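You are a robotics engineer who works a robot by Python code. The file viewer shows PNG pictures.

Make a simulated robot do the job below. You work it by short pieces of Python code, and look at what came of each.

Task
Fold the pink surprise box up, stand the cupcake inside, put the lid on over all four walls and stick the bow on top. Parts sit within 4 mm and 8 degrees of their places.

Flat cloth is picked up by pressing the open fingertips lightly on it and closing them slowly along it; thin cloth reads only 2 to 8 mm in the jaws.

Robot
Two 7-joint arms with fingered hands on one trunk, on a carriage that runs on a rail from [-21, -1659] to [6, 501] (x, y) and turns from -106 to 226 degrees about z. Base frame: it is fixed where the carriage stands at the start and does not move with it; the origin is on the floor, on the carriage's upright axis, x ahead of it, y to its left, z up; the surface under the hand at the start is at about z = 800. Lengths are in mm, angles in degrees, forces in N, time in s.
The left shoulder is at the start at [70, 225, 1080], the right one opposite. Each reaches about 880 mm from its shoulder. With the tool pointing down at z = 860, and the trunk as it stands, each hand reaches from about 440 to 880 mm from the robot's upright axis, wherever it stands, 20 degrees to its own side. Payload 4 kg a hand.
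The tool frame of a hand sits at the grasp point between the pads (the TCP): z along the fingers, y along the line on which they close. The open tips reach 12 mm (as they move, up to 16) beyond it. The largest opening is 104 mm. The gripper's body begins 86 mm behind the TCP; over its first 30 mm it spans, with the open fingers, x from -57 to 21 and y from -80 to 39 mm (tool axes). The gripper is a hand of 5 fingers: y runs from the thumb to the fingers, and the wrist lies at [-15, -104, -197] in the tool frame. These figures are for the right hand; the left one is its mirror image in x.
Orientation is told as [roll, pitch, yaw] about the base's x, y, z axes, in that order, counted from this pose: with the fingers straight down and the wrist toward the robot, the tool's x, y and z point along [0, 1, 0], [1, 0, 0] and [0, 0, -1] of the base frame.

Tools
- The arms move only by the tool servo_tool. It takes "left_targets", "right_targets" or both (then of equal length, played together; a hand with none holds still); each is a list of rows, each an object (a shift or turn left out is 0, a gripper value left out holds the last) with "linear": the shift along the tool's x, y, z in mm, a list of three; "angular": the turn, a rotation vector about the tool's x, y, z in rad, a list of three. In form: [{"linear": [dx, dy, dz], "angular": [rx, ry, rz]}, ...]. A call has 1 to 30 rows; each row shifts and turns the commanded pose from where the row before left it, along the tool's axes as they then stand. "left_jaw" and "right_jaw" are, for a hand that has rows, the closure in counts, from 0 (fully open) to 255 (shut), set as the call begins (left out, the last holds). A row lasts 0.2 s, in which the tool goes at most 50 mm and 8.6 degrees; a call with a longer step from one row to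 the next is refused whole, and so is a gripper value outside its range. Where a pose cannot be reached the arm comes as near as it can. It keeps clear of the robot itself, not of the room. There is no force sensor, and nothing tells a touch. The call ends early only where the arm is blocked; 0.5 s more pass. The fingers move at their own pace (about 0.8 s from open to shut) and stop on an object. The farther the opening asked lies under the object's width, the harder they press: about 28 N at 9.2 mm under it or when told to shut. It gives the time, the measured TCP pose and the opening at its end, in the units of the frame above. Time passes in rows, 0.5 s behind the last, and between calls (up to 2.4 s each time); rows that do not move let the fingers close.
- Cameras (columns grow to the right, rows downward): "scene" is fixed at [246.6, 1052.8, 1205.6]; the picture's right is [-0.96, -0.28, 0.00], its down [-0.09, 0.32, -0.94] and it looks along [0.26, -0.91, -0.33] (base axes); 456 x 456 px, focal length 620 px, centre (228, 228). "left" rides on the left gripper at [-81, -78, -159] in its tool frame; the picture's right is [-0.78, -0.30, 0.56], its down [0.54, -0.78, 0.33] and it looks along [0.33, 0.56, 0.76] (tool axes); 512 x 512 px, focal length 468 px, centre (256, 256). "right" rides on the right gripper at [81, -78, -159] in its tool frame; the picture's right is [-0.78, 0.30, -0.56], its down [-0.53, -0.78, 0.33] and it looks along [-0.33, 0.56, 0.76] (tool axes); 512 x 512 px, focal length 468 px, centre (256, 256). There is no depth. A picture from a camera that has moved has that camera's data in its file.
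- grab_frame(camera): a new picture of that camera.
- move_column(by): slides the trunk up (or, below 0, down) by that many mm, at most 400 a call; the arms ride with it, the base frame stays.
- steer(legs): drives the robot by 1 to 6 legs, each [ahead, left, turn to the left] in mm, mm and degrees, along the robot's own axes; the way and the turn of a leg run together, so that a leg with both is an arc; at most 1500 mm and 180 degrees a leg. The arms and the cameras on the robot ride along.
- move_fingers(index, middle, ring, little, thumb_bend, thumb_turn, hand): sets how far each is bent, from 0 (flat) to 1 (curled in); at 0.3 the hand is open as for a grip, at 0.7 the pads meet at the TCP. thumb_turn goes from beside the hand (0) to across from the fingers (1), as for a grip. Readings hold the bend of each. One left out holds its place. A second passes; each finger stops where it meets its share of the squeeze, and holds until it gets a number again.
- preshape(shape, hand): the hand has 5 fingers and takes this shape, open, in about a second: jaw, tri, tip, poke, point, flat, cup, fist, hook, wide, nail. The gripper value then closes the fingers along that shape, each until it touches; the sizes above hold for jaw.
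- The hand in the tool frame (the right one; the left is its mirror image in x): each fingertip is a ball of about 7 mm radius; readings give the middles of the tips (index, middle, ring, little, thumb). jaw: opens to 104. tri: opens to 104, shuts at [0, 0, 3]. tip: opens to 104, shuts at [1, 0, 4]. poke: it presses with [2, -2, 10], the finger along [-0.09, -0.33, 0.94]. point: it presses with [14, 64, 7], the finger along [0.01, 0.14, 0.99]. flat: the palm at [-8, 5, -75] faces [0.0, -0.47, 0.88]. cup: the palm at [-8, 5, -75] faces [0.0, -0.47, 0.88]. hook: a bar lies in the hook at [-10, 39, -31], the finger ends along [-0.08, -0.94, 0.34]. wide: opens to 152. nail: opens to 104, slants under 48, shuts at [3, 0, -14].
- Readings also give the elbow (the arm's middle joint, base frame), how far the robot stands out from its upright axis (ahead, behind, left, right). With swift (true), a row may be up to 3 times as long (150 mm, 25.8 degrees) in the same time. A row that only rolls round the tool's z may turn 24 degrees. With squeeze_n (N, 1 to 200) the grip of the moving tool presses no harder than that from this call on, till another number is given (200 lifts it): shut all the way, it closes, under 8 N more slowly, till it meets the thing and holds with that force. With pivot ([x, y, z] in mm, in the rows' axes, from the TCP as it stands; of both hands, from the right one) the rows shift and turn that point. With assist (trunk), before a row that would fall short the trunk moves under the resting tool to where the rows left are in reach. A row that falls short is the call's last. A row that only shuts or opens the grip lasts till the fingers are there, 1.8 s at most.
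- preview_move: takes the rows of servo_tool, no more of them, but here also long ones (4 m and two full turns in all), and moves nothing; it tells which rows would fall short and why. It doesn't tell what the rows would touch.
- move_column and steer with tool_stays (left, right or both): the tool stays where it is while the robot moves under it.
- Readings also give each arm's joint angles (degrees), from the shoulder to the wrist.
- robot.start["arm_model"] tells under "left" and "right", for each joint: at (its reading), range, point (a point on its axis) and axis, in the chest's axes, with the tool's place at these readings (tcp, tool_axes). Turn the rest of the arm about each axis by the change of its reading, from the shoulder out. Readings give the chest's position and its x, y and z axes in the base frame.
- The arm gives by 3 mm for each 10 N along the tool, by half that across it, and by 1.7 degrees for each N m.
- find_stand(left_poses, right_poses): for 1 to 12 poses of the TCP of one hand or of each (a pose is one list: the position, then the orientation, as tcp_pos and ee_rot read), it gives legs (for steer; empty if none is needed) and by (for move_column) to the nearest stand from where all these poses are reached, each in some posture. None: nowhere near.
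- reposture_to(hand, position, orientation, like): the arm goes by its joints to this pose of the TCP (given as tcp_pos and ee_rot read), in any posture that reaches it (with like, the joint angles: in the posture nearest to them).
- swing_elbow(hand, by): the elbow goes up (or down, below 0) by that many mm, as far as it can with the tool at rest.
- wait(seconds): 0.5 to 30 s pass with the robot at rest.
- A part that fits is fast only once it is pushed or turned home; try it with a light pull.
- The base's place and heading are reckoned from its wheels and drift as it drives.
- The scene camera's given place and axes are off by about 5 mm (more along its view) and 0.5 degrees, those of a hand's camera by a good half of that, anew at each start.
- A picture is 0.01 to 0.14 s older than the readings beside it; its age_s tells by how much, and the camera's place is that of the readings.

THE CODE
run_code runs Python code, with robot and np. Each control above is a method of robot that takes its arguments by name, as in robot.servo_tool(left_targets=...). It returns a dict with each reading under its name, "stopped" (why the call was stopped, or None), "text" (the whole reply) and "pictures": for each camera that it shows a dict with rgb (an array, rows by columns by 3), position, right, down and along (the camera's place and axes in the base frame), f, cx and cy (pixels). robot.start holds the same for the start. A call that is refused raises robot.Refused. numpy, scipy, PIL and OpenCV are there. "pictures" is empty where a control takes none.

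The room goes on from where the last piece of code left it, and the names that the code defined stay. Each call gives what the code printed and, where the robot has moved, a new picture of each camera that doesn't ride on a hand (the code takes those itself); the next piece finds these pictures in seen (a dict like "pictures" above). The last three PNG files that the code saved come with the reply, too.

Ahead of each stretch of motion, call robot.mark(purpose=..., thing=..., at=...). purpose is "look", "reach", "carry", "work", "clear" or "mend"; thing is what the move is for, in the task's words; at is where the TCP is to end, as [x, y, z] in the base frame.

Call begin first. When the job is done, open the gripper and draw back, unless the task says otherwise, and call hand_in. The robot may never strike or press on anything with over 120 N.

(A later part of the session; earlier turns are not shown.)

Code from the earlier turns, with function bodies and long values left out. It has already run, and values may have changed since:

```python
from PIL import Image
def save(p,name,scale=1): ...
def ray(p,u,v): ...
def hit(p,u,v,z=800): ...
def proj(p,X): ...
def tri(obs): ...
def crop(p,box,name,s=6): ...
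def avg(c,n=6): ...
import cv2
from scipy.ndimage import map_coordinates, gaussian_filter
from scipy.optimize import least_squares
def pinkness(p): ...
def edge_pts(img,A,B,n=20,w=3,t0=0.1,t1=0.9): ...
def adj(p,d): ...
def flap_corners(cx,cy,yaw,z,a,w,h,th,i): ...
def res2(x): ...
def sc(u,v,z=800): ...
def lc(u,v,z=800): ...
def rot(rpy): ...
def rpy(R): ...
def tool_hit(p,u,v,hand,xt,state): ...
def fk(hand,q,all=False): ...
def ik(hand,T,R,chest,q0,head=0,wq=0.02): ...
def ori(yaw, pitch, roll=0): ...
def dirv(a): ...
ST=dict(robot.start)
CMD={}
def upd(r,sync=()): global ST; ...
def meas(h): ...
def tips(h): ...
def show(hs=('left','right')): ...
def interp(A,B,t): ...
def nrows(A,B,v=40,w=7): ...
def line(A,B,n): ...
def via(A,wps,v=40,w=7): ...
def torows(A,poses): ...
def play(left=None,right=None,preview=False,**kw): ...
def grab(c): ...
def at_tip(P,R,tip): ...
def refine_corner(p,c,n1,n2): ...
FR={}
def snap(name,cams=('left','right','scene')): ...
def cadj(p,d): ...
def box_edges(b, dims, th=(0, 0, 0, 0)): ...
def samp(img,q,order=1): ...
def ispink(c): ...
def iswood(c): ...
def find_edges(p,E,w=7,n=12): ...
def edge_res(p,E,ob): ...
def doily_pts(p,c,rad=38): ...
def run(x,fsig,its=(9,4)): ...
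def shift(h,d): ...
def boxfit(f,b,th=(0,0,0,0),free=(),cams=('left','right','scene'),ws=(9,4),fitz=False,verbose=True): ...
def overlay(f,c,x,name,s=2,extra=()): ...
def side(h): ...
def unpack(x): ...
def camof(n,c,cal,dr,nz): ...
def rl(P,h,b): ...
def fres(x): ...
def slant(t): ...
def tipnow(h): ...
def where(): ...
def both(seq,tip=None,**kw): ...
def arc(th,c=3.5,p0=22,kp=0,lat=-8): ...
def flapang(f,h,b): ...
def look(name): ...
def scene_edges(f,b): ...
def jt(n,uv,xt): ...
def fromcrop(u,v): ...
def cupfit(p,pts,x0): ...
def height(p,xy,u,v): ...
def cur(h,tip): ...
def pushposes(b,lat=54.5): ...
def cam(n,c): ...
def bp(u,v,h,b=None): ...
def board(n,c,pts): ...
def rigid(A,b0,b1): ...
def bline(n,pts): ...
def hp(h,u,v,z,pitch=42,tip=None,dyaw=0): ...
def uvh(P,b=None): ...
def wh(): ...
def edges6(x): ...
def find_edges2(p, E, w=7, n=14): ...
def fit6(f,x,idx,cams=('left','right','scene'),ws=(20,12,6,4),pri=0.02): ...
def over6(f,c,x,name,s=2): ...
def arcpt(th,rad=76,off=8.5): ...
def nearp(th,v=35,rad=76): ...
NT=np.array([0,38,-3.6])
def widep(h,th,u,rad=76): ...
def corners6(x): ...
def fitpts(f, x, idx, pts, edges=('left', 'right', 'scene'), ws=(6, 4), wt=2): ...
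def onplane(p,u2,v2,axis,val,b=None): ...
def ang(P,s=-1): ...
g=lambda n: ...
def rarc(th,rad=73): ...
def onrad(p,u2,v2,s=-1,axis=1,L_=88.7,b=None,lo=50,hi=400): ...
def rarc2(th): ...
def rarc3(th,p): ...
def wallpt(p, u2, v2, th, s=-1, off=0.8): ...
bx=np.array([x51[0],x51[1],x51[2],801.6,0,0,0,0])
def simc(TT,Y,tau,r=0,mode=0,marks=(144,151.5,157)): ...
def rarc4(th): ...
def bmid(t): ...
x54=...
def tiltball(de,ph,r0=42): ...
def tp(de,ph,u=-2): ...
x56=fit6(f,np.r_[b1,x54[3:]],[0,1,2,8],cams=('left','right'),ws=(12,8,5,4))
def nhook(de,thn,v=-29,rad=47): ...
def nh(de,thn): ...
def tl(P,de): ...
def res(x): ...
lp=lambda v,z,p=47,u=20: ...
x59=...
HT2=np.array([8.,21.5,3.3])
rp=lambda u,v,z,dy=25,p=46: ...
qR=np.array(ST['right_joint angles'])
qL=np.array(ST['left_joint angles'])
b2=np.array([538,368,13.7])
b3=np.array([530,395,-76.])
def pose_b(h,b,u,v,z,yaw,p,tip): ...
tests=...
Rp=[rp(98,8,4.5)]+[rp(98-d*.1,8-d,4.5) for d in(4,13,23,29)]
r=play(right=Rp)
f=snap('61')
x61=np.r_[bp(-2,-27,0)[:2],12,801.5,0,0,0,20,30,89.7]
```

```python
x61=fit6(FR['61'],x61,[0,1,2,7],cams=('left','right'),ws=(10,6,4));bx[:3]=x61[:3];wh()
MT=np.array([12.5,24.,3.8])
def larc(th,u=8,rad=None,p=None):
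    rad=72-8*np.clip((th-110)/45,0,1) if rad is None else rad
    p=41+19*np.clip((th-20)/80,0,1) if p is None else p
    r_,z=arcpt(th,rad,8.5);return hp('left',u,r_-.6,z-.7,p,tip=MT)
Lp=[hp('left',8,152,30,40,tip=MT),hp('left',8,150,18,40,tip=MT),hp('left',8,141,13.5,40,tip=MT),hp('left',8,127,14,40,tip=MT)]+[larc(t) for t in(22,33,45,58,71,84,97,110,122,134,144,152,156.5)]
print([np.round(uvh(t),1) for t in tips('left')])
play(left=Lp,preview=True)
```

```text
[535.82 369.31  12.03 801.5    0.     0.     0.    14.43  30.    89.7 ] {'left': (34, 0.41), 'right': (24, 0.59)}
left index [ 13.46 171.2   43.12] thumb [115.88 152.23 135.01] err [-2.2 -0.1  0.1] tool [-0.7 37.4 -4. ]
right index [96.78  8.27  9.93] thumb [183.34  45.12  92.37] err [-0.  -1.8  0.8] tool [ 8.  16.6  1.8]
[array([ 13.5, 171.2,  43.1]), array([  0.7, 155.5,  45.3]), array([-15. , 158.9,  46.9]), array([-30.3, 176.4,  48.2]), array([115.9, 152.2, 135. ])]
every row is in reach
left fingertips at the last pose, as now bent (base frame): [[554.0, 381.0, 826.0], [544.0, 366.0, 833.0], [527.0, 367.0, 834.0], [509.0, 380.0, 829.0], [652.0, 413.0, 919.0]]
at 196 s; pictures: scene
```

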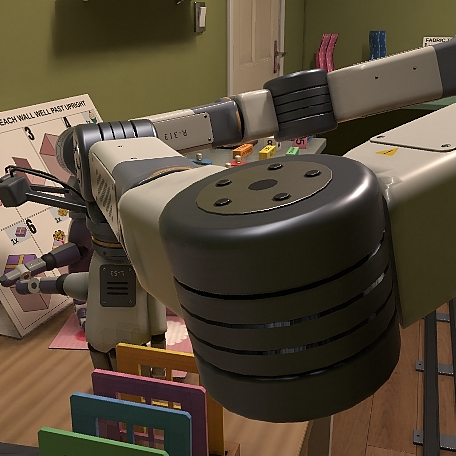

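```python
def handsph(h,P,ft=None):
    # rough sphere model of a hand in the base frame: rows x,y,z,r
    s=1 if h=='right' else -1;ft=np.array(ST[h+'_fingertips'] if ft is None else ft,float)*[s,1,1];out=[]
    def cap(a,b,ra,rb,n=6):
        for t in np.linspace(0,1,n): out.append([*(np.array(a)*(1-t)+np.array(b)*t),ra*(1-t)+rb*t])
    cap((15,-27,-90),ft[4],18,8.5,9)
    for x in(8,-15,-40): cap((x,25,-82),(x*.7-5,-25,-110),15,20)
    cap((-15,-45,-125),(-15,-65,-150),38,40,3);out.append([-15,-104,-197,50]);out.append([81,-78,-159,24]);cap((20,-70,-155),(81,-78,-159),9,9)
    for i,mx in enumerate((12,-8,-27,-45)):
        m=np.array([mx,28,-80.+(0,-2,0,-8)[i]]);t=ft[i];d=t-m;Ld=np.linalg.norm(d);l1,l2=(46,48) if i<3 else(38,40)
        a=(l1*l1-l2*l2+Ld*Ld)/(2*Ld) if Ld<l1+l2 else Ld*l1/(l1+l2);hh=np.sqrt(max(l1*l1-a*a,0)) if Ld<l1+l2 else 0
        e=d/Ld;n=np.cross(e,[1,0,0]);n/=np.linalg.norm(n);pip=m+e*a+n*hh*.9;cap(m,pip,10,9,4);mid=(pip+t)/2+n*hh*.18;cap(pip,mid,9,8,3);cap(mid,t,8,7.3,3)
    o=np.array(out);o[:,0]*=s;o[:,:3]=o[:,:3]@P[1].T+P[0];return o
def hdist(A,B):
    D=np.linalg.norm(A[:,None,:3]-B[None,:,:3],axis=2)-A[:,None,3]-B[None,:,3];i,j=np.unravel_index(D.argmin(),D.shape);return round(D[i,j],1),int(i),int(j)
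Rs=handsph('right',CMD['right'])
for u in(8,-5,-15):
    for rad in(72,64,55):
        print(u,rad,[min(hdist(handsph('left',larc(th,u,rad,p)),Rs) for th in(120,135,145,156.5)) for p in(52,58,64)])
```

```text
8 72 [(np.float64(-0.2), 8, 1), (np.float64(3.0), 8, 1), (np.float64(6.1), 8, 2)]
8 64 [(np.float64(0.7), 8, 1), (np.float64(4.7), 8, 2), (np.float64(9.4), 8, 2)]
8 55 [(np.float64(2.9), 8, 2), (np.float64(8.4), 8, 2), (np.float64(13.4), 8, 3)]
-5 72 [(np.float64(0.1), 8, 27), (np.float64(7.4), 8, 1), (np.float64(11.7), 8, 1)]
-5 64 [(np.float64(5.4), 8, 0), (np.float64(10.3), 8, 1), (np.float64(15.9), 8, 2)]
-5 55 [(np.float64(8.7), 8, 1), (np.float64(15.1), 8, 2), (np.float64(20.5), 8, 2)]
-15 72 [(np.float64(-1.5), 8, 27), (np.float64(7.7), 8, 27), (np.float64(17.0), 8, 27)]
-15 64 [(np.float64(6.5), 8, 27), (np.float64(15.6), 8, 0), (np.float64(21.1), 8, 1)]
-15 55 [(np.float64(14.1), 8, 0), (np.float64(20.3), 8, 1), (np.float64(26.6), 8, 1)]
at 196 s; pictures: none, as the robot has not moved
```

```python
def larc(th,u=None,rad=None,p=None):
    rad=72-8*np.clip((th-110)/45,0,1) if rad is None else rad
    u=6-9*np.clip((th-70)/70,0,1) if u is None else u
    p=41+17*np.clip((th-20)/80,0,1) if p is None else p
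    r_,z=arcpt(th,rad,8.5);return hp('left',u,r_-.6,z-.7,p,tip=MT)
Lp=[hp('left',4,153,30,40,tip=MT),hp('left',6,151,17,40,tip=MT),hp('left',6,144,12,40,tip=MT),hp('left',6,128,12,40,tip=MT)]+[larc(t) for t in(19,29,40,52,64,76,88,100,112)]
robot.mark(purpose='work',thing='left wall of the box',at=[float(v) for v in larc(156.5)[0]])
r=play(left=Lp,right=[shift('right',[0,0,-1.5])]);wh()
f=snap('62');x62=x61.copy();x62[7]=112
over6(f,'left',x62,'a.png');over6(f,'right',x62,'b.png')
```

```text
left index [14.12 43.8  61.41] thumb [114.42  50.87 155.6 ] err [-1.  -0.5 -1.2] tool [-2.  38.  -3.7]
right index [97.04  8.98  9.68] thumb [183.3   45.96  91.44] err [-0.2 -0.9  1.5] tool [ 8.3 16.4  1.2]
at 199 s; pictures: scene, a.png, b.png
```

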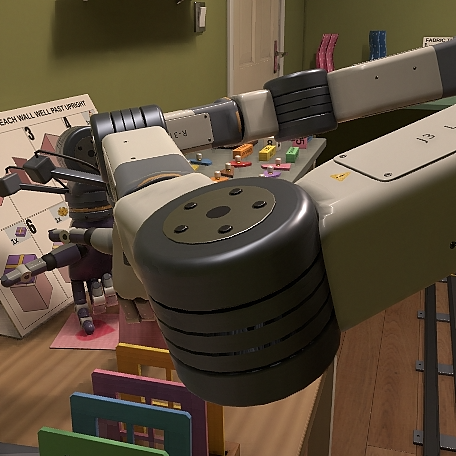

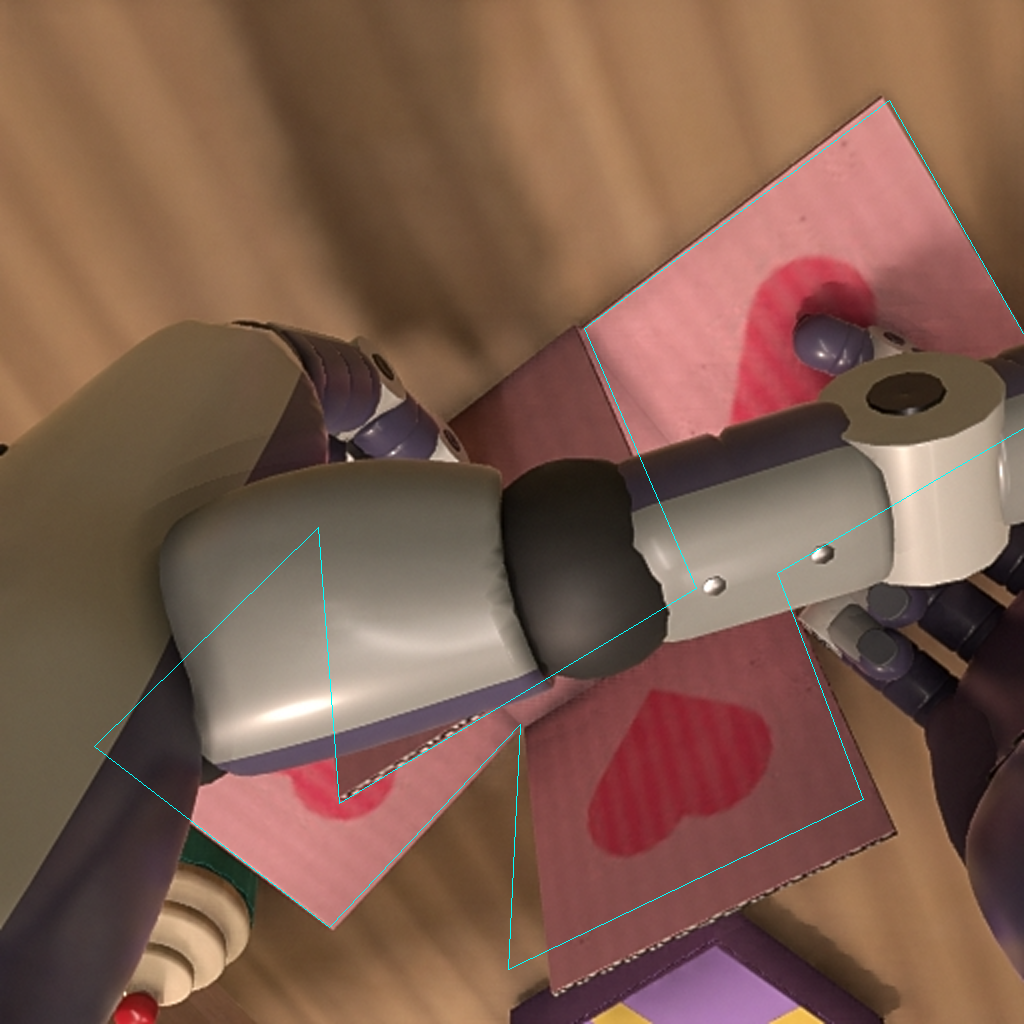

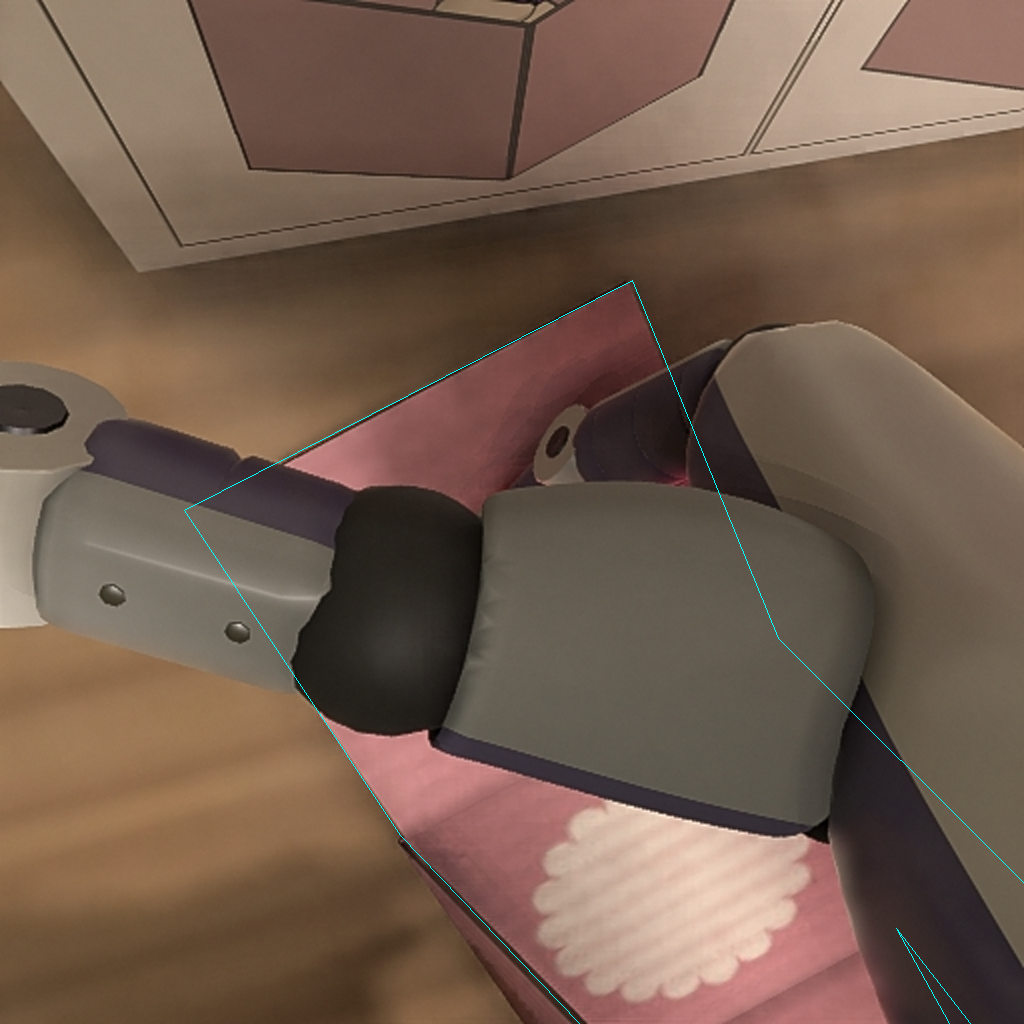

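```python
DIMS=np.array([50.,48.6,139.2,139.2])
x62=fitpts(FR['62'],x62,[0,1,2,7,8,9],[('left',3,2,897,832),('left',3,1,555,993),('left',1,2,341,801),('left',0,2,883,98),('left',2,2,332,927),('right',0,1,632,281)],edges=('left','right'),ws=(4,))
for P in onrad(cam('62','left'),897,832,b=x62[:3])+onrad(cam('62','left'),555,993,b=x62[:3]): print('62',P,ang(P))
for P in onrad(cam('55','right'),484,131,b=x54[:3]): print('55',P,ang(P))
for P in onrad(cam('57','right'),140,418,b=x54[:3]): print('57',P,ang(P))
S=cam('54','scene')
for n,b in(('54',x54),('55',x54),('56',x56),('60',x59)):
    print(n,[np.round(proj(S,bp(-50,-49.6-88.7*np.cos(np.radians(t)),.8+88.7*np.sin(np.radians(t)),b[:3])),1) for t in(80,85,90)])
ims=[np.asarray(FR[n]['scene']['rgb']).astype(np.uint8)[245:325,170:220] for n in('54','55','56','60')]
Image.fromarray(cv2.resize(np.hstack(ims),None,fx=7,fy=7,interpolation=cv2.INTER_CUBIC)).save('a.png')
save(FR['55']['right'],'b.png',2)
```

```text
[535.71 368.81  12.72 801.5    0.     0.     0.   111.82  28.83  80.17] [-0.12  0.41 -3.03  1.6  -0.19  2.75  0.5   0.19  0.91  0.26 -2.86  0.38]
62 [ 49.38 -67.02  88.07] 78.94105101777977
62 [  33.06 -133.45   30.99] 19.764163950395172
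62 [-50.44 -67.16  88.04] 78.85000538363182
62 [-103.27 -133.4    31.16] 19.880936705777287
55 [ 49.77 -51.51  89.73] 89.0255573500653
55 [ 34.12 -46.48 -87.61] 267.7277439437618
54 [array([208. , 265.1]), array([207.6, 266.6]), array([207.1, 268.7])]
55 [array([208. , 265.1]), array([207.6, 266.6]), array([207.1, 268.7])]
56 [array([199. , 262.4]), array([198.5, 263.8]), array([198. , 265.8])]
60 [array([198.8, 262.3]), array([198.2, 263.8]), array([197.7, 265.8])]
at 199 s; pictures: a.png, b.png
```

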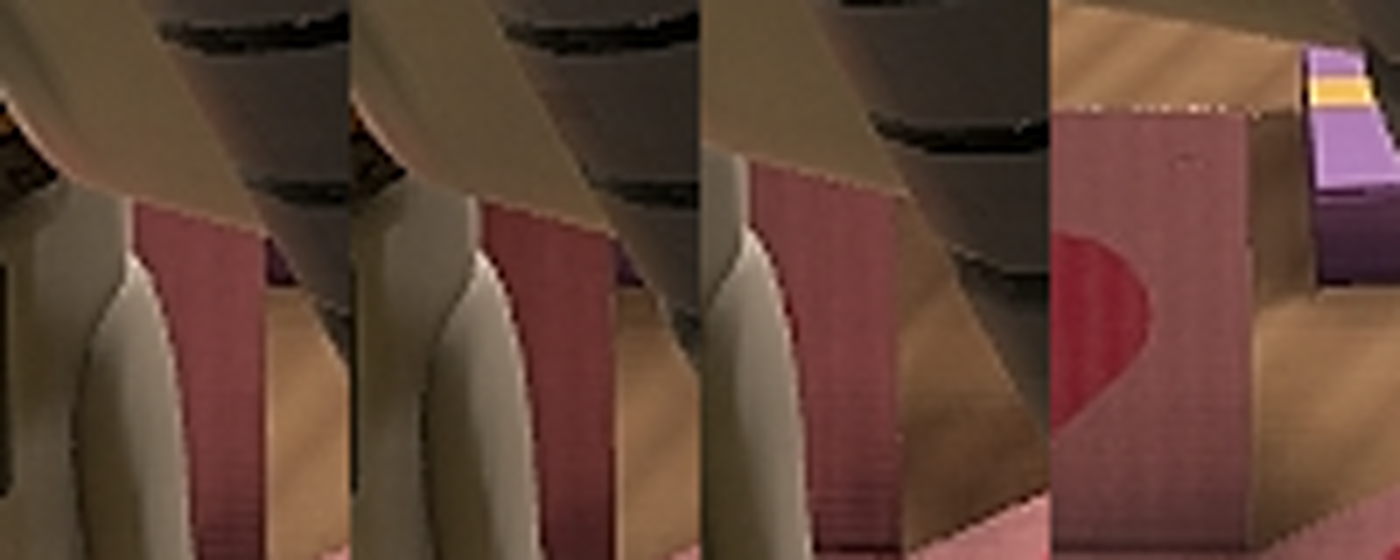

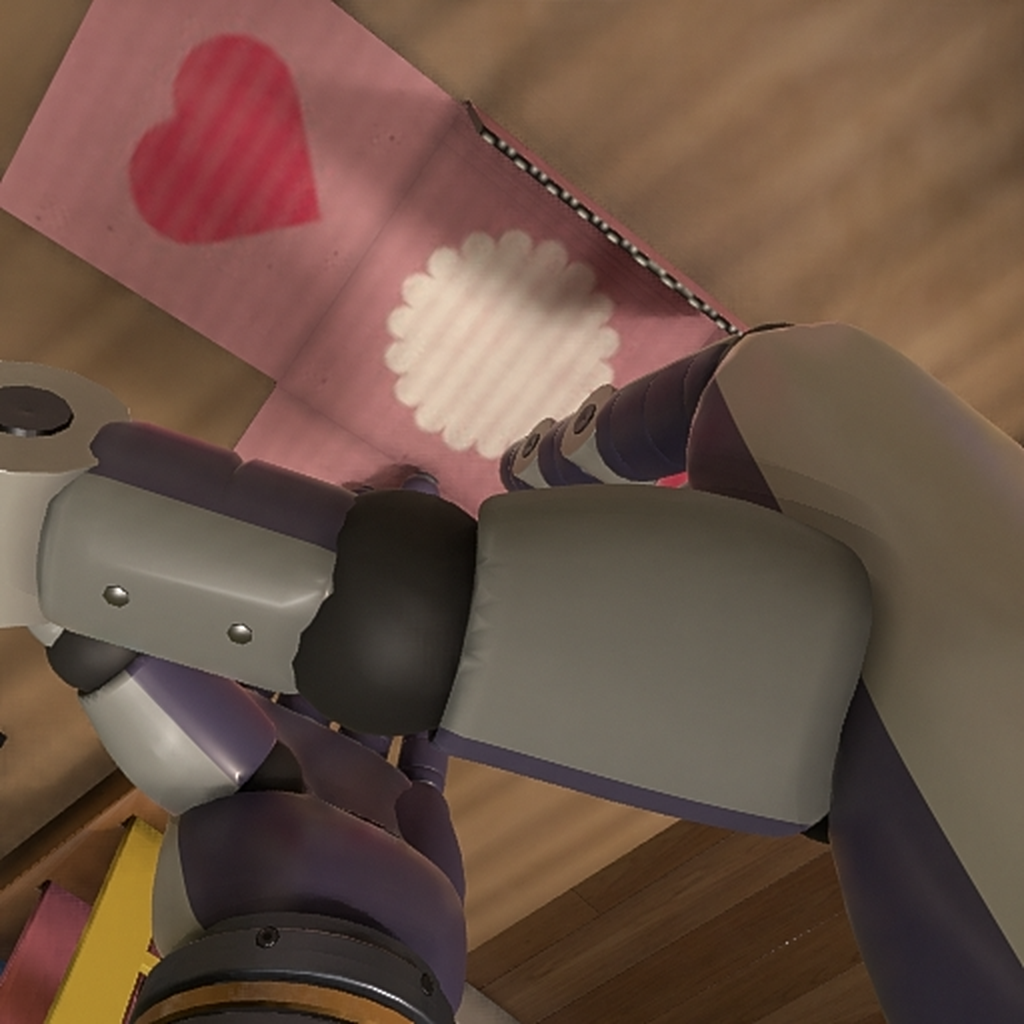

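```python
bsave=bx.copy();bx[:3]=x56[:3]
L,R=cam('57','left'),cam('57','right')
def linedist(p,A,B,pts):
    a,b=proj(p,A),proj(p,B);d=(b-a)/np.linalg.norm(b-a);return [float((np.array(q)/2-a)@[-d[1],d[0]]) for q in pts]
for tr in(70,80,85,90,95,100,110):
    w=np.radians(tr);A=tl([-50,-49.4-89*np.cos(w),.8+89*np.sin(w)],34.9);B=tl([50,-49.4-89*np.cos(w),.8+89*np.sin(w)],34.9)
    print(tr,np.round(linedist(R,A,B,[(140,418),(0,250)]),1),np.round(linedist(R,tl([-50,-49.4,.8],34.9),A,[(422,486)]),1),np.round(linedist(L,tl([50,-49.4,.8],34.9),B,[(876,1023)]),1),np.round(uvh(A)))
st=FR['57']['st'];P=(np.array(st['right_tcp_pos']),rot(st['right_ee_rot']));print([np.round(np.r_[uvh(s_[:3]),s_[3]]) for s_ in handsph('right',P,st['right_fingertips'])[:9]])
st=FR['58']['st'];P=(np.array(st['right_tcp_pos']),rot(st['right_ee_rot']));print([np.round(np.r_[uvh(s_[:3]),s_[3]]) for s_ in handsph('right',P,st['right_fingertips'])[:9]])
bx=bsave
```

```text
70 [-115.4 -125.1] [46.1] [25.7] [-50.  -9. 143.]
80 [-57.3 -62. ] [16.2] [19.6] [-50.   6. 138.]
85 [-33.4 -36.1] [6.4] [13.6] [-50.  13. 134.]
90 [-13.3 -14.2] [-1.3] [3.] [-50.  19. 130.]
95 [3.2 3.7] [-7.4] [-14.9] [-50.  25. 126.]
100 [16.1 17.7] [-12.4] [-34.1] [-50.  31. 120.]
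110 [32.2 35.3] [-20.2] [-43.8] [-50.  41. 109.]
[array([-64., -24., 178.,  18.]), array([-55., -17., 176.,  17.]), array([-46., -10., 175.,  16.]), array([-37.,  -2., 174.,  14.]), array([-28.,   5., 173.,  13.]), array([-19.,  13., 171.,  12.]), array([-10.,  20., 170.,  11.]), array([ -1.,  27., 169.,  10.]), array([  8.,  35., 167.,   8.])]
[array([ -70., -113.,  120.,   18.]), array([ -61., -106.,  119.,   17.]), array([-52., -98., 118.,  16.]), array([-42., -91., 116.,  14.]), array([-33., -83., 115.,  13.]), array([-24., -76., 114.,  12.]), array([-15., -69., 113.,  11.]), array([ -6., -61., 111.,  10.]), array([  3., -54., 110.,   8.])]
at 199 s; pictures: none, as the robot has not moved
```

```python
bx[:3]=[535.8,369.1,12.4]
Lp=[larc(t) for t in(123,134,144,152,156.5)]
r=play(left=Lp);wh();t155=ST['time_s']-.35;print([np.round(uvh(t),1) for t in tips('left')])
f=snap('63');x63=np.r_[bx[:3],x62[3:7],155,29,79.5]
over6(f,'left',x63,'a.png');over6(f,'right',x63,'b.png')
```

```text
left index [ 8.53  9.39 28.12] thumb [110.04  16.24 121.65] err [-1.8  1.4  1.1] tool [-0.8 37.4 -4. ]
right index [96.39  8.74  8.97] thumb [183.66  44.98  91.64] err [-0.2 -0.9  1.7] tool [ 7.7 16.7  2.2]
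[array([ 8.5,  9.4, 28.1]), array([-4.2, -4.6, 36.1]), array([-20.4,  -0.4,  35.3]), array([-35.1,  17.2,  31.1]), array([110. ,  16.2, 121.7])]
at 200 s; pictures: scene, a.png, b.png
```

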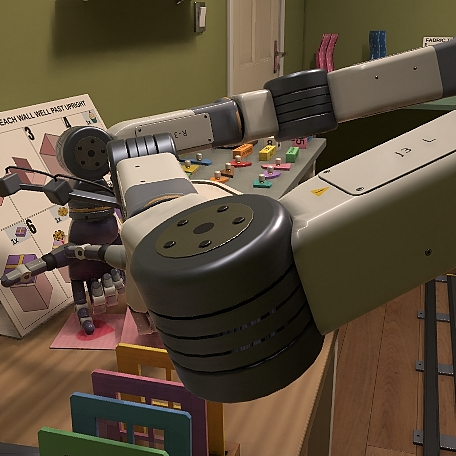

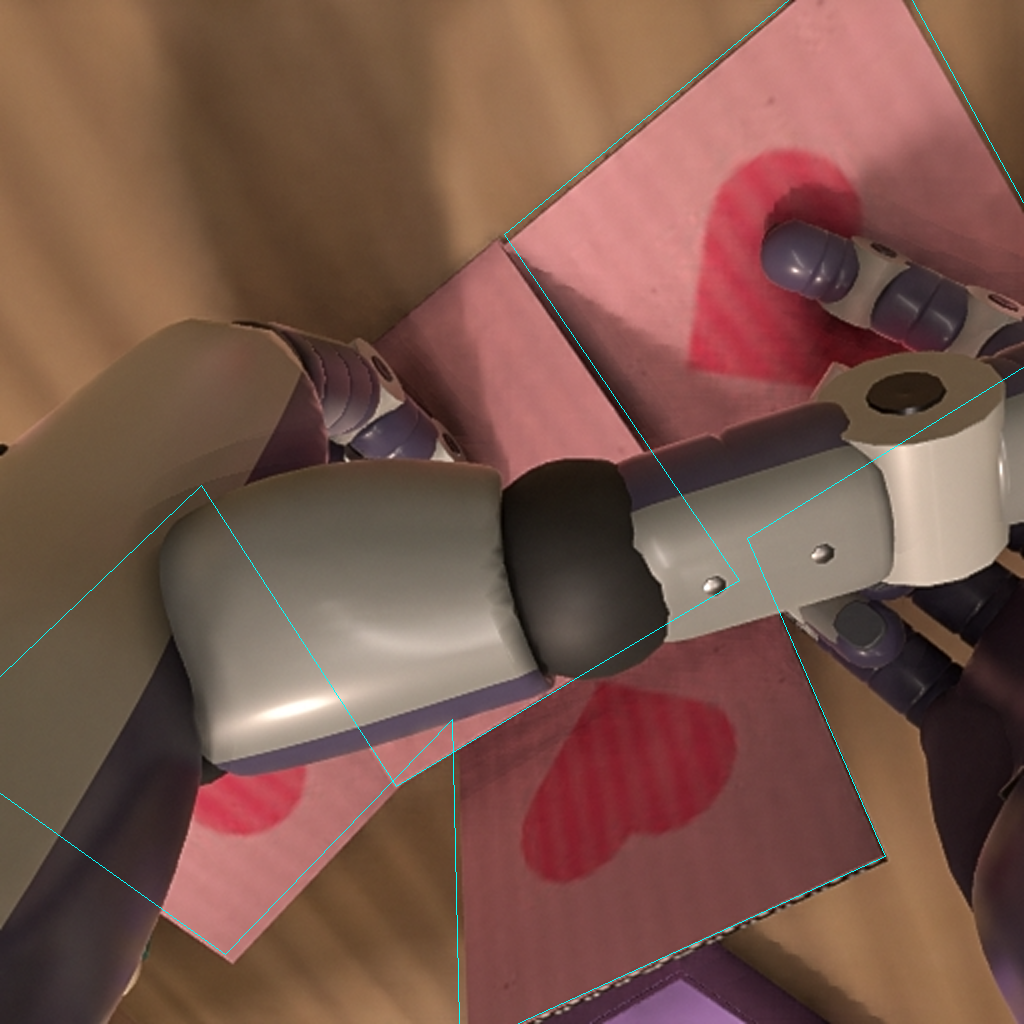

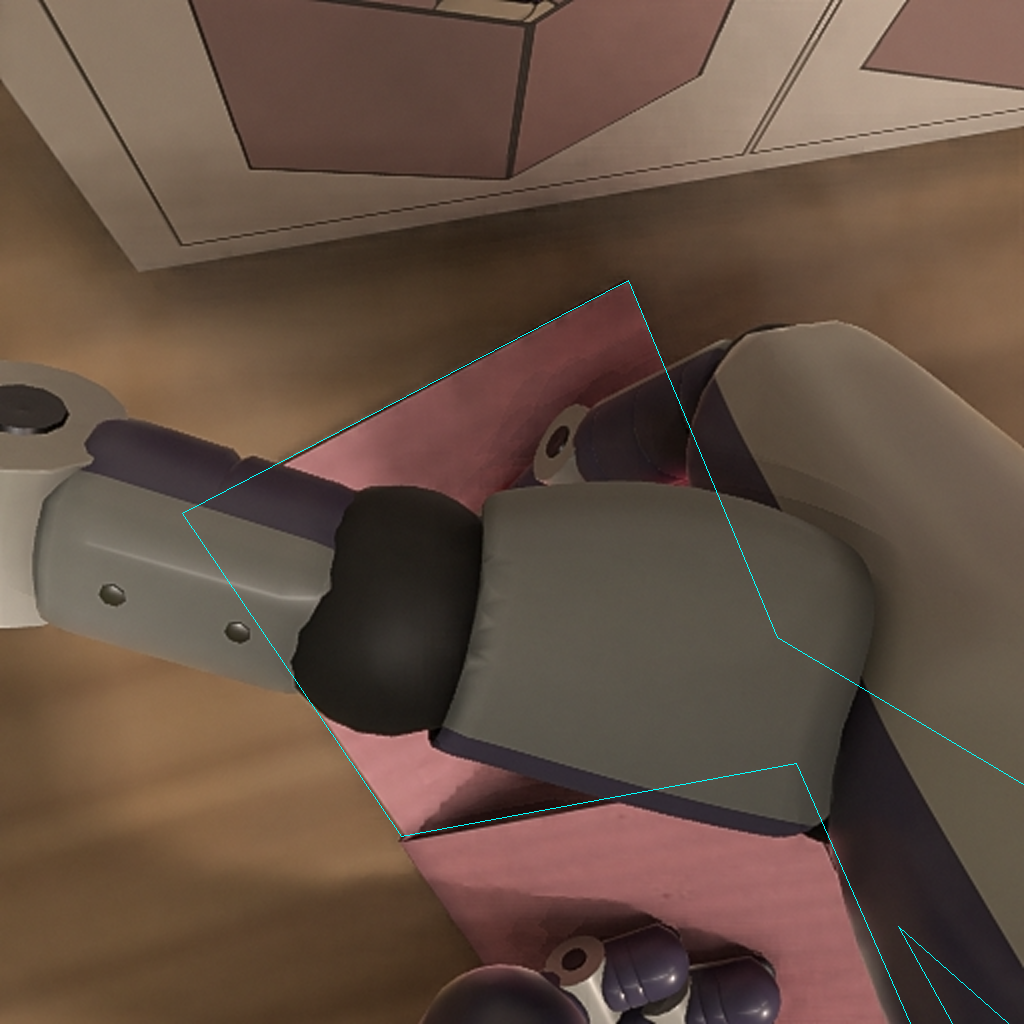

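```python
r=upd(robot.wait(seconds=6.0));print(ST['time_s']-t155)
Lp=[larc(t) for t in(148,134,119,104,90,76,66)]
robot.mark(purpose='clear',thing='left wall of the box',at=[float(v) for v in Lp[-1][0]])
r=play(left=Lp);wh();print(ST['time_s']-t155)
f=snap('64');x64=np.r_[bx[:3],x62[3:7],88,29,79.5]
over6(f,'left',x64,'a.png');over6(f,'right',x64,'b.png');over6(f,'scene',x64,'c.png')
```

```text
6.349999999999994
left index [ 19.28 101.53  56.04] thumb [120.95  96.36 150.84] err [-0.3  0.4 -1.5] tool [-0.9 37.6 -4. ]
right index [96.16  9.25  9.34] thumb [183.74  44.86  91.44] err [-0.1 -1.   1.5] tool [ 7.7 15.8  2.3]
8.349999999999994
at 208 s; pictures: scene, a.png, b.png, c.png
```

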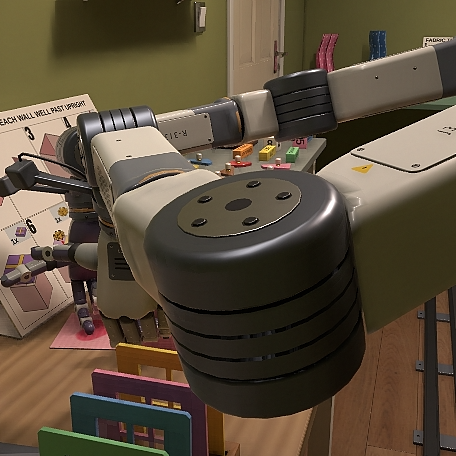

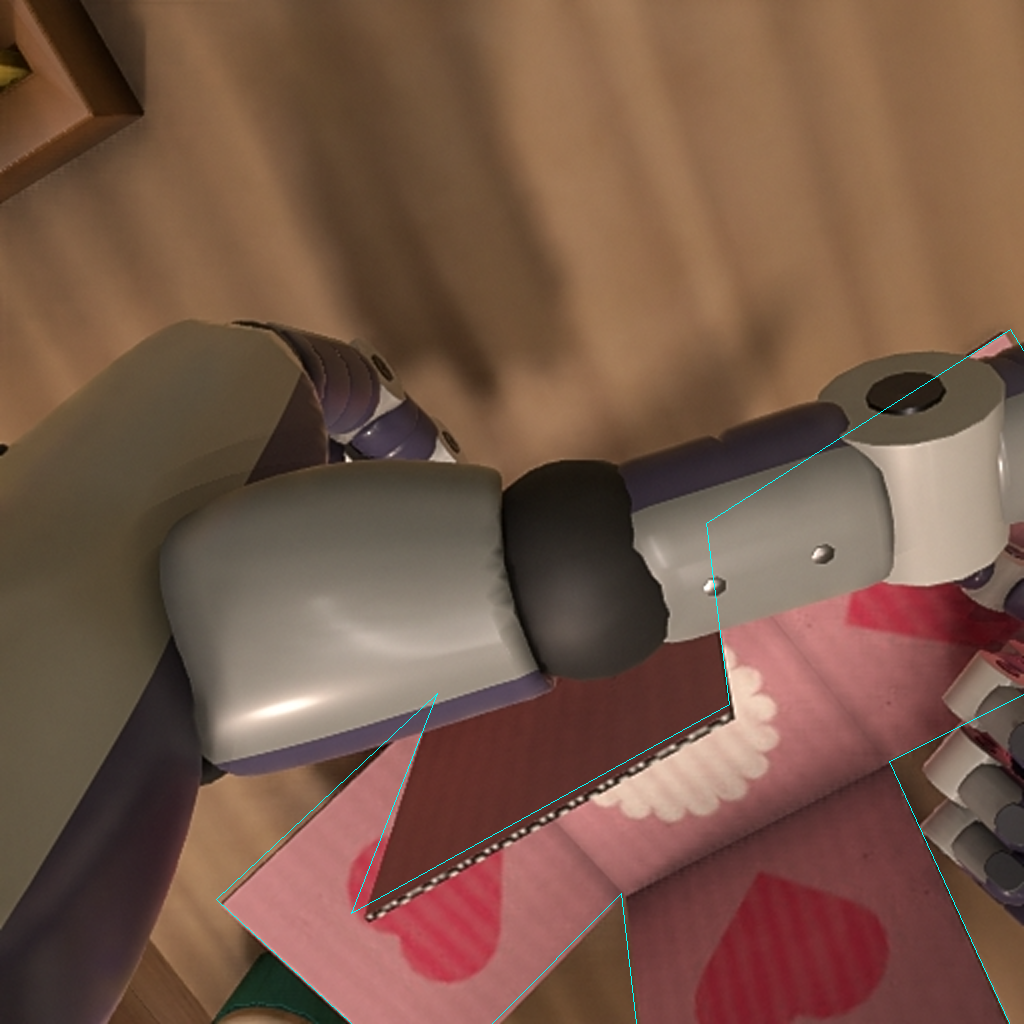

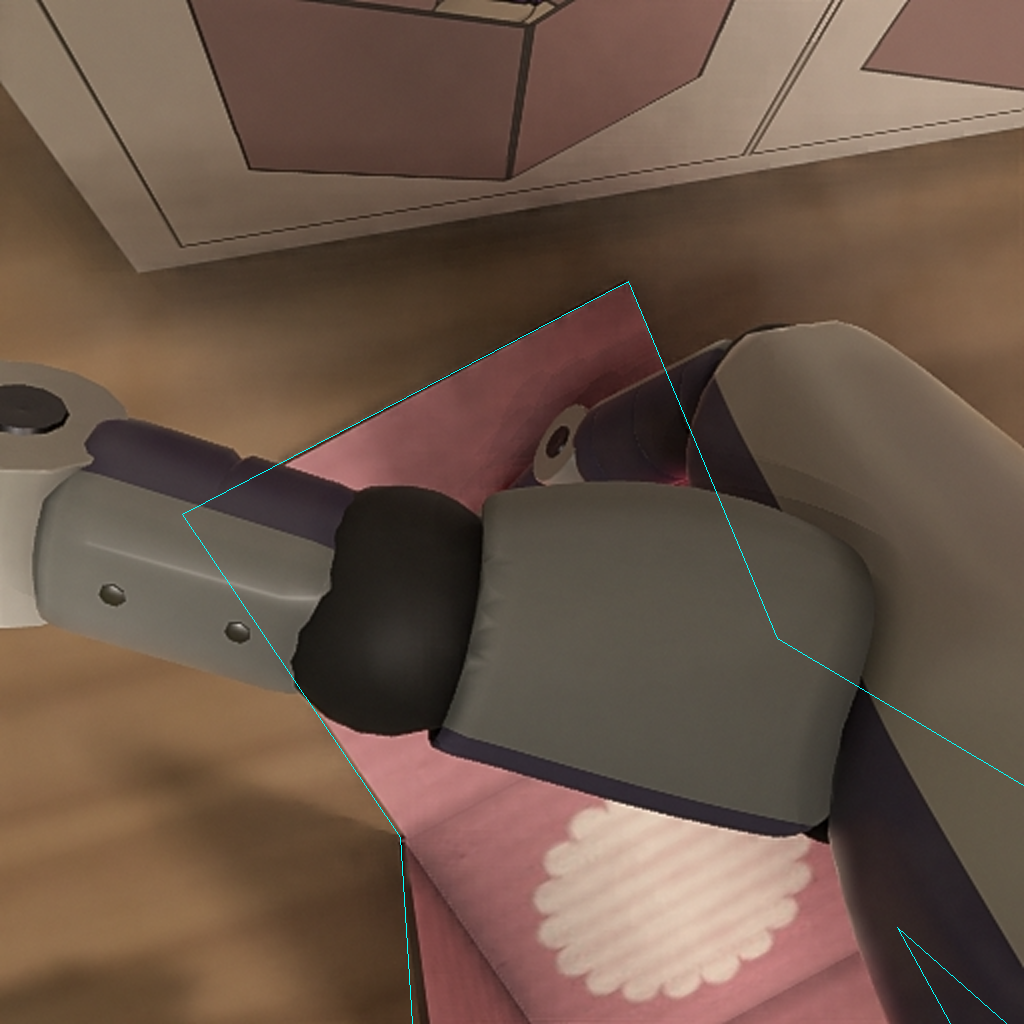

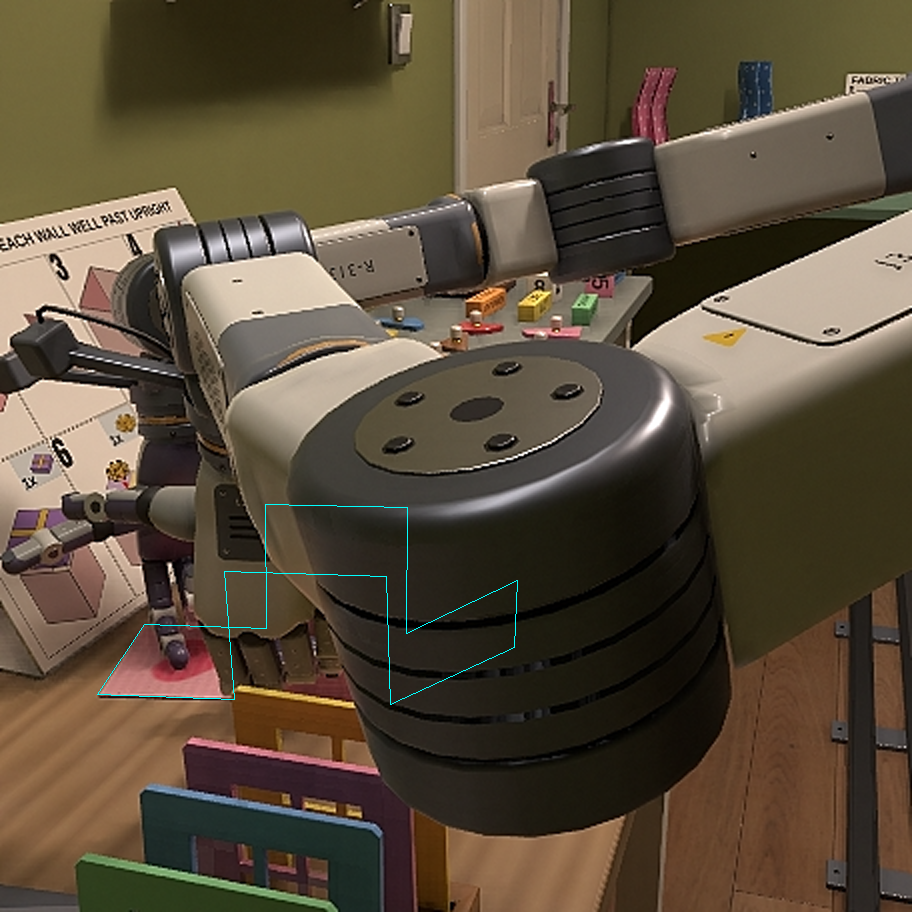

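```python
HV,HZ,WL=49.35,0.75,89.0
def wallP(x,i,a,r,th,off=0):
    # wall i (0 far,1 left,2 near,3 right), a along the hinge (ccw), r up the wall, off toward the inside
    o=dirv(x[2]+90*i);s=dirv(x[2]+90*i+90);t=np.radians(th);z=np.array([0,0,1.])
    return np.array([x[0],x[1],800+HZ])+o*HV+s*a+r*(o*np.cos(t)+z*np.sin(t))+off*(-o*np.sin(t)+z*np.cos(t))
def fitbox(fr,x,idx,pts,pri=.02,quiet=False):
    # x=[x,y,yaw,th0..th3,WL]; pts: (cam,wall,a,r or 'top',off,u2,v2)
    x=np.array(x,float);ps={c:cam(fr,c) for c in set(p[0] for p in pts)}
    def pr(xx): return np.concatenate([proj(ps[c],wallP(xx,i,a,xx[7] if r=='top' else r,xx[3+i],off))-np.array([u,v])/2 for c,i,a,r,off,u,v in pts])
    def g(y):
        xx=x.copy();xx[idx]=y;return np.r_[pr(xx),(y-x[idx])*pri]
    x[idx]=least_squares(g,x[idx]).x
    if not quiet: print(np.round(x,2),np.round(pr(x),1))
    return x
def overb(fr,c,x,name,s=2):
    p=cam(fr,c);im=cv2.resize(np.asarray(p['rgb']).astype(np.uint8),None,fx=s,fy=s,interpolation=cv2.INTER_CUBIC)
    for i in range(4):
        w=50 if i%2 else 48.5;Q=[wallP(x,i,a,r,x[3+i]) for a,r in((-w,0),(-w,x[7]),(w,x[7]),(w,0),(-w,0))]
        for A,B in zip(Q,Q[1:]):
            if min((A-p['position'])@p['along'],(B-p['position'])@p['along'])<20: continue
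            cv2.line(im,tuple(int(v) for v in proj(p,A)*s),tuple(int(v) for v in proj(p,B)*s),(0,255,255),1)
    Image.fromarray(im).save(name)
crop(FR['64']['left'],(340,330,390,380),'a.png',16);crop(FR['64']['left'],(165,435,215,485),'b.png',16)
X=[535.8,369.1,12.4,0,89,29,79.5,89]
X64=fitbox('64',X,[0,1,2,4,5,7],[('left',1,-50,'top',0,733,718),('left',1,50,'top',0,368,919),('left',3,-48.6,.8,.75,623,895),('left',3,50,.8,.75,891,762),('left',2,-48.5,'top',.75,219,903),('right',0,-48.5,'top',.75,632,281),('right',1,-50,0,0,404,841)])
overb('64','left',X64,'c.png')
```

```text
[535.28 367.94  12.64   0.    90.51  28.73  79.5   89.71] [ 1.8 -0.8 -2.3  1.5  1.7  0.4 -0.5  1.2 -0.1 -0.  -0.5  1.6 -0.7 -1.6]
at 208 s; pictures: a.png, b.png, c.png
```

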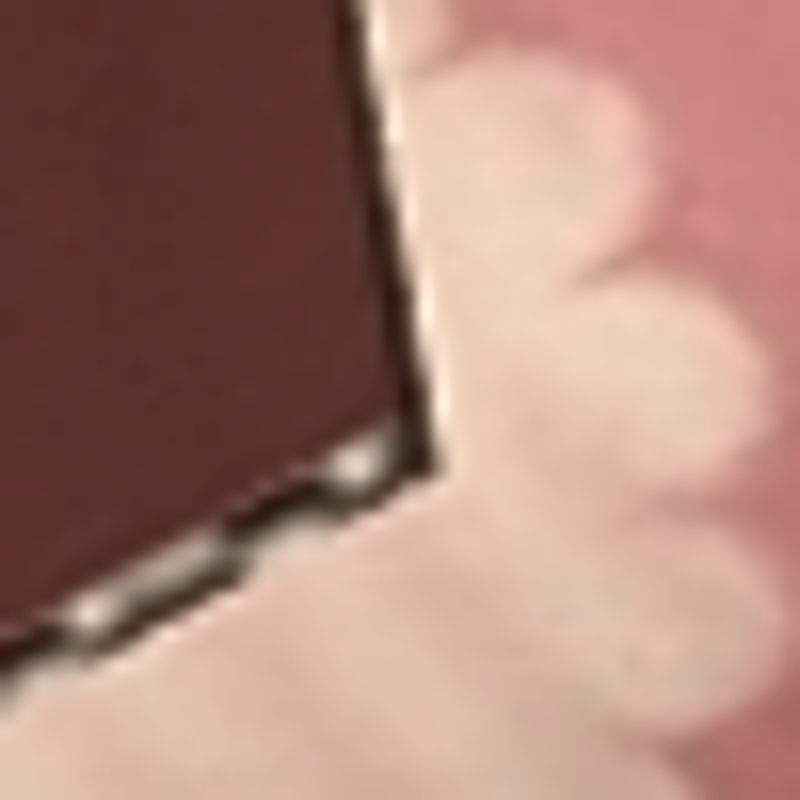

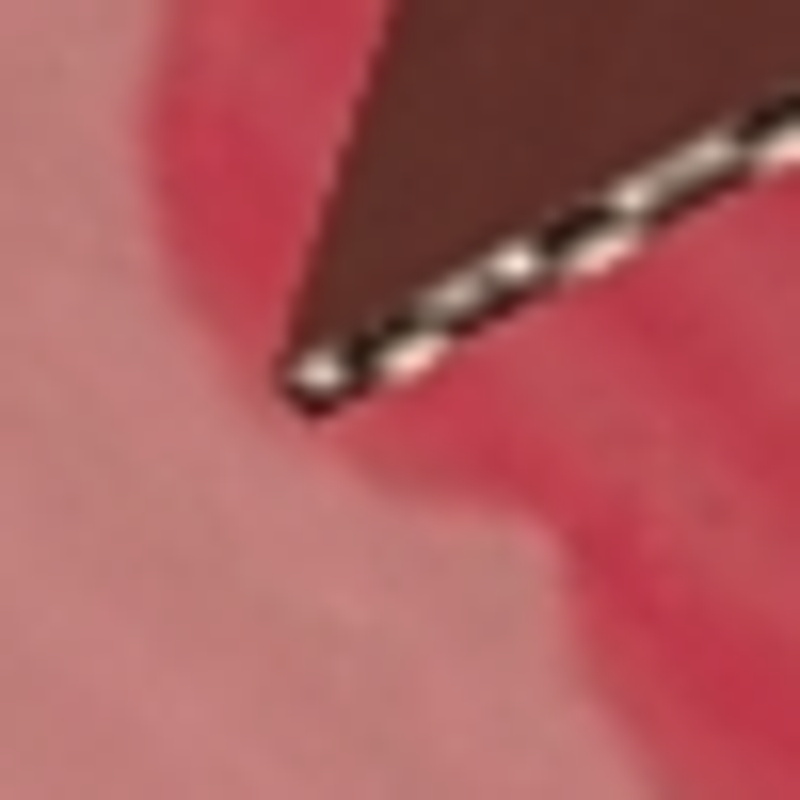

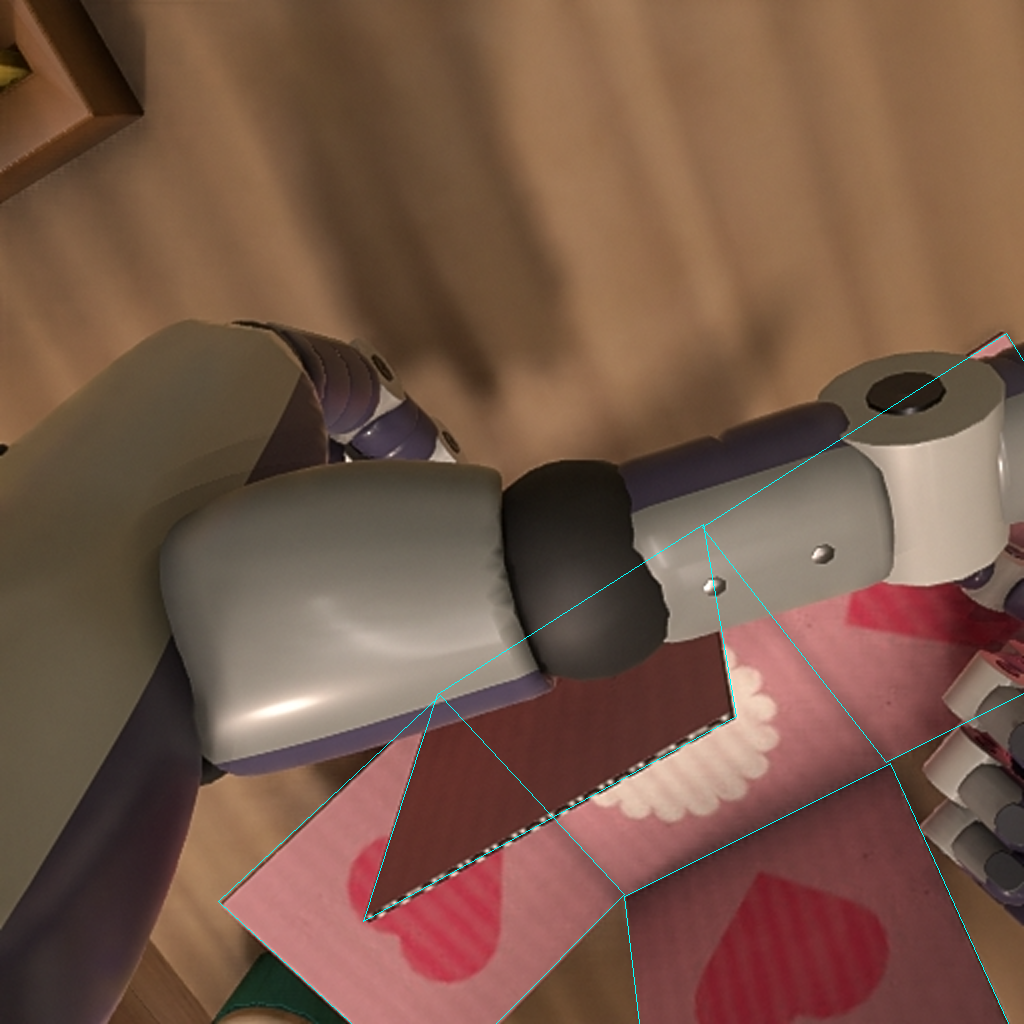

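```python
crop(FR['64']['right'],(185,410,245,512),'a.png',10)
def edgepts(p,A,B,w=4,n=25,t0=.05,t1=.95,kind='grad',sign=0,chan=None):
    img=np.asarray(p['rgb'],float);a,b=proj(p,A),proj(p,B);d=(b-a)/np.linalg.norm(b-a);nr=np.array([-d[1],d[0]]);out=[]
    for t in np.linspace(t0,t1,n):
        c=a+(b-a)*t
        if min(c)<w+2 or max(c)>img.shape[0]-w-2: continue
        s=np.arange(-w,w+.01,.1);pr=sum(samp(img,c+s[:,None]*nr+j*d) for j in(-1,0,1))/3;g=pr@np.array(chan if chan is not None else[1,1,1.])
        if kind=='dark': i=np.argmin(gaussian_filter(g,4))
        else:
            dg=gaussian_filter(g,4,order=1);i=np.argmax(np.abs(dg) if sign==0 else dg*sign)
        out.append((t,s[i]))
    return np.array(out)
R=cam('64','right')
for th in(89,90,91,92):
    e=edgepts(R,wallP(X64,1,-50,0,th),wallP(X64,1,-50,60,th),w=5,kind='dark',t0=.12,t1=1);c=np.polyfit(e[:,0],e[:,1],1);print(th,len(e),e[-1,0],np.round(c,2),np.round(np.std(np.polyval(c,e[:,0])-e[:,1]),2))
for WL_ in(88.3,88.8,89.3):
    X=X64.copy();X[7]=WL_
    fitbox('64',X,[0,1,2,4],[('left',1,-50,'top',0,732,715.5),('left',1,50,'top',0,366.5,919),('left',3,-48.6,.8,.75,623,895),('left',3,50,.8,.75,891,762),('left',0,48.5,'top',.75,1007,332)])
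```

```text
89 18 0.7433333333333333 [-7.13  1.66] 0.54
90 18 0.7433333333333333 [-4.49  1.75] 0.5
91 18 0.7433333333333333 [-1.66  1.78] 0.49
92 18 0.7433333333333333 [1.25 1.79] 0.49
[535.23 368.61  12.65   0.    91.11  28.73  79.5   88.3 ] [ 2.5 -1.4 -0.2 -0.7  1.3 -0.3 -1.   0.4 -2.9  1.6]
[535.23 368.59  12.67   0.    90.94  28.73  79.5   88.8 ] [ 2.2 -1.1 -0.8 -0.1  1.3 -0.3 -0.9  0.4 -2.   1. ]
[535.22 368.58  12.68   0.    90.77  28.73  79.5   89.3 ] [ 1.9 -0.7 -1.5  0.5  1.3 -0.2 -0.9  0.4 -1.1  0.3]
at 208 s; pictures: a.png
```

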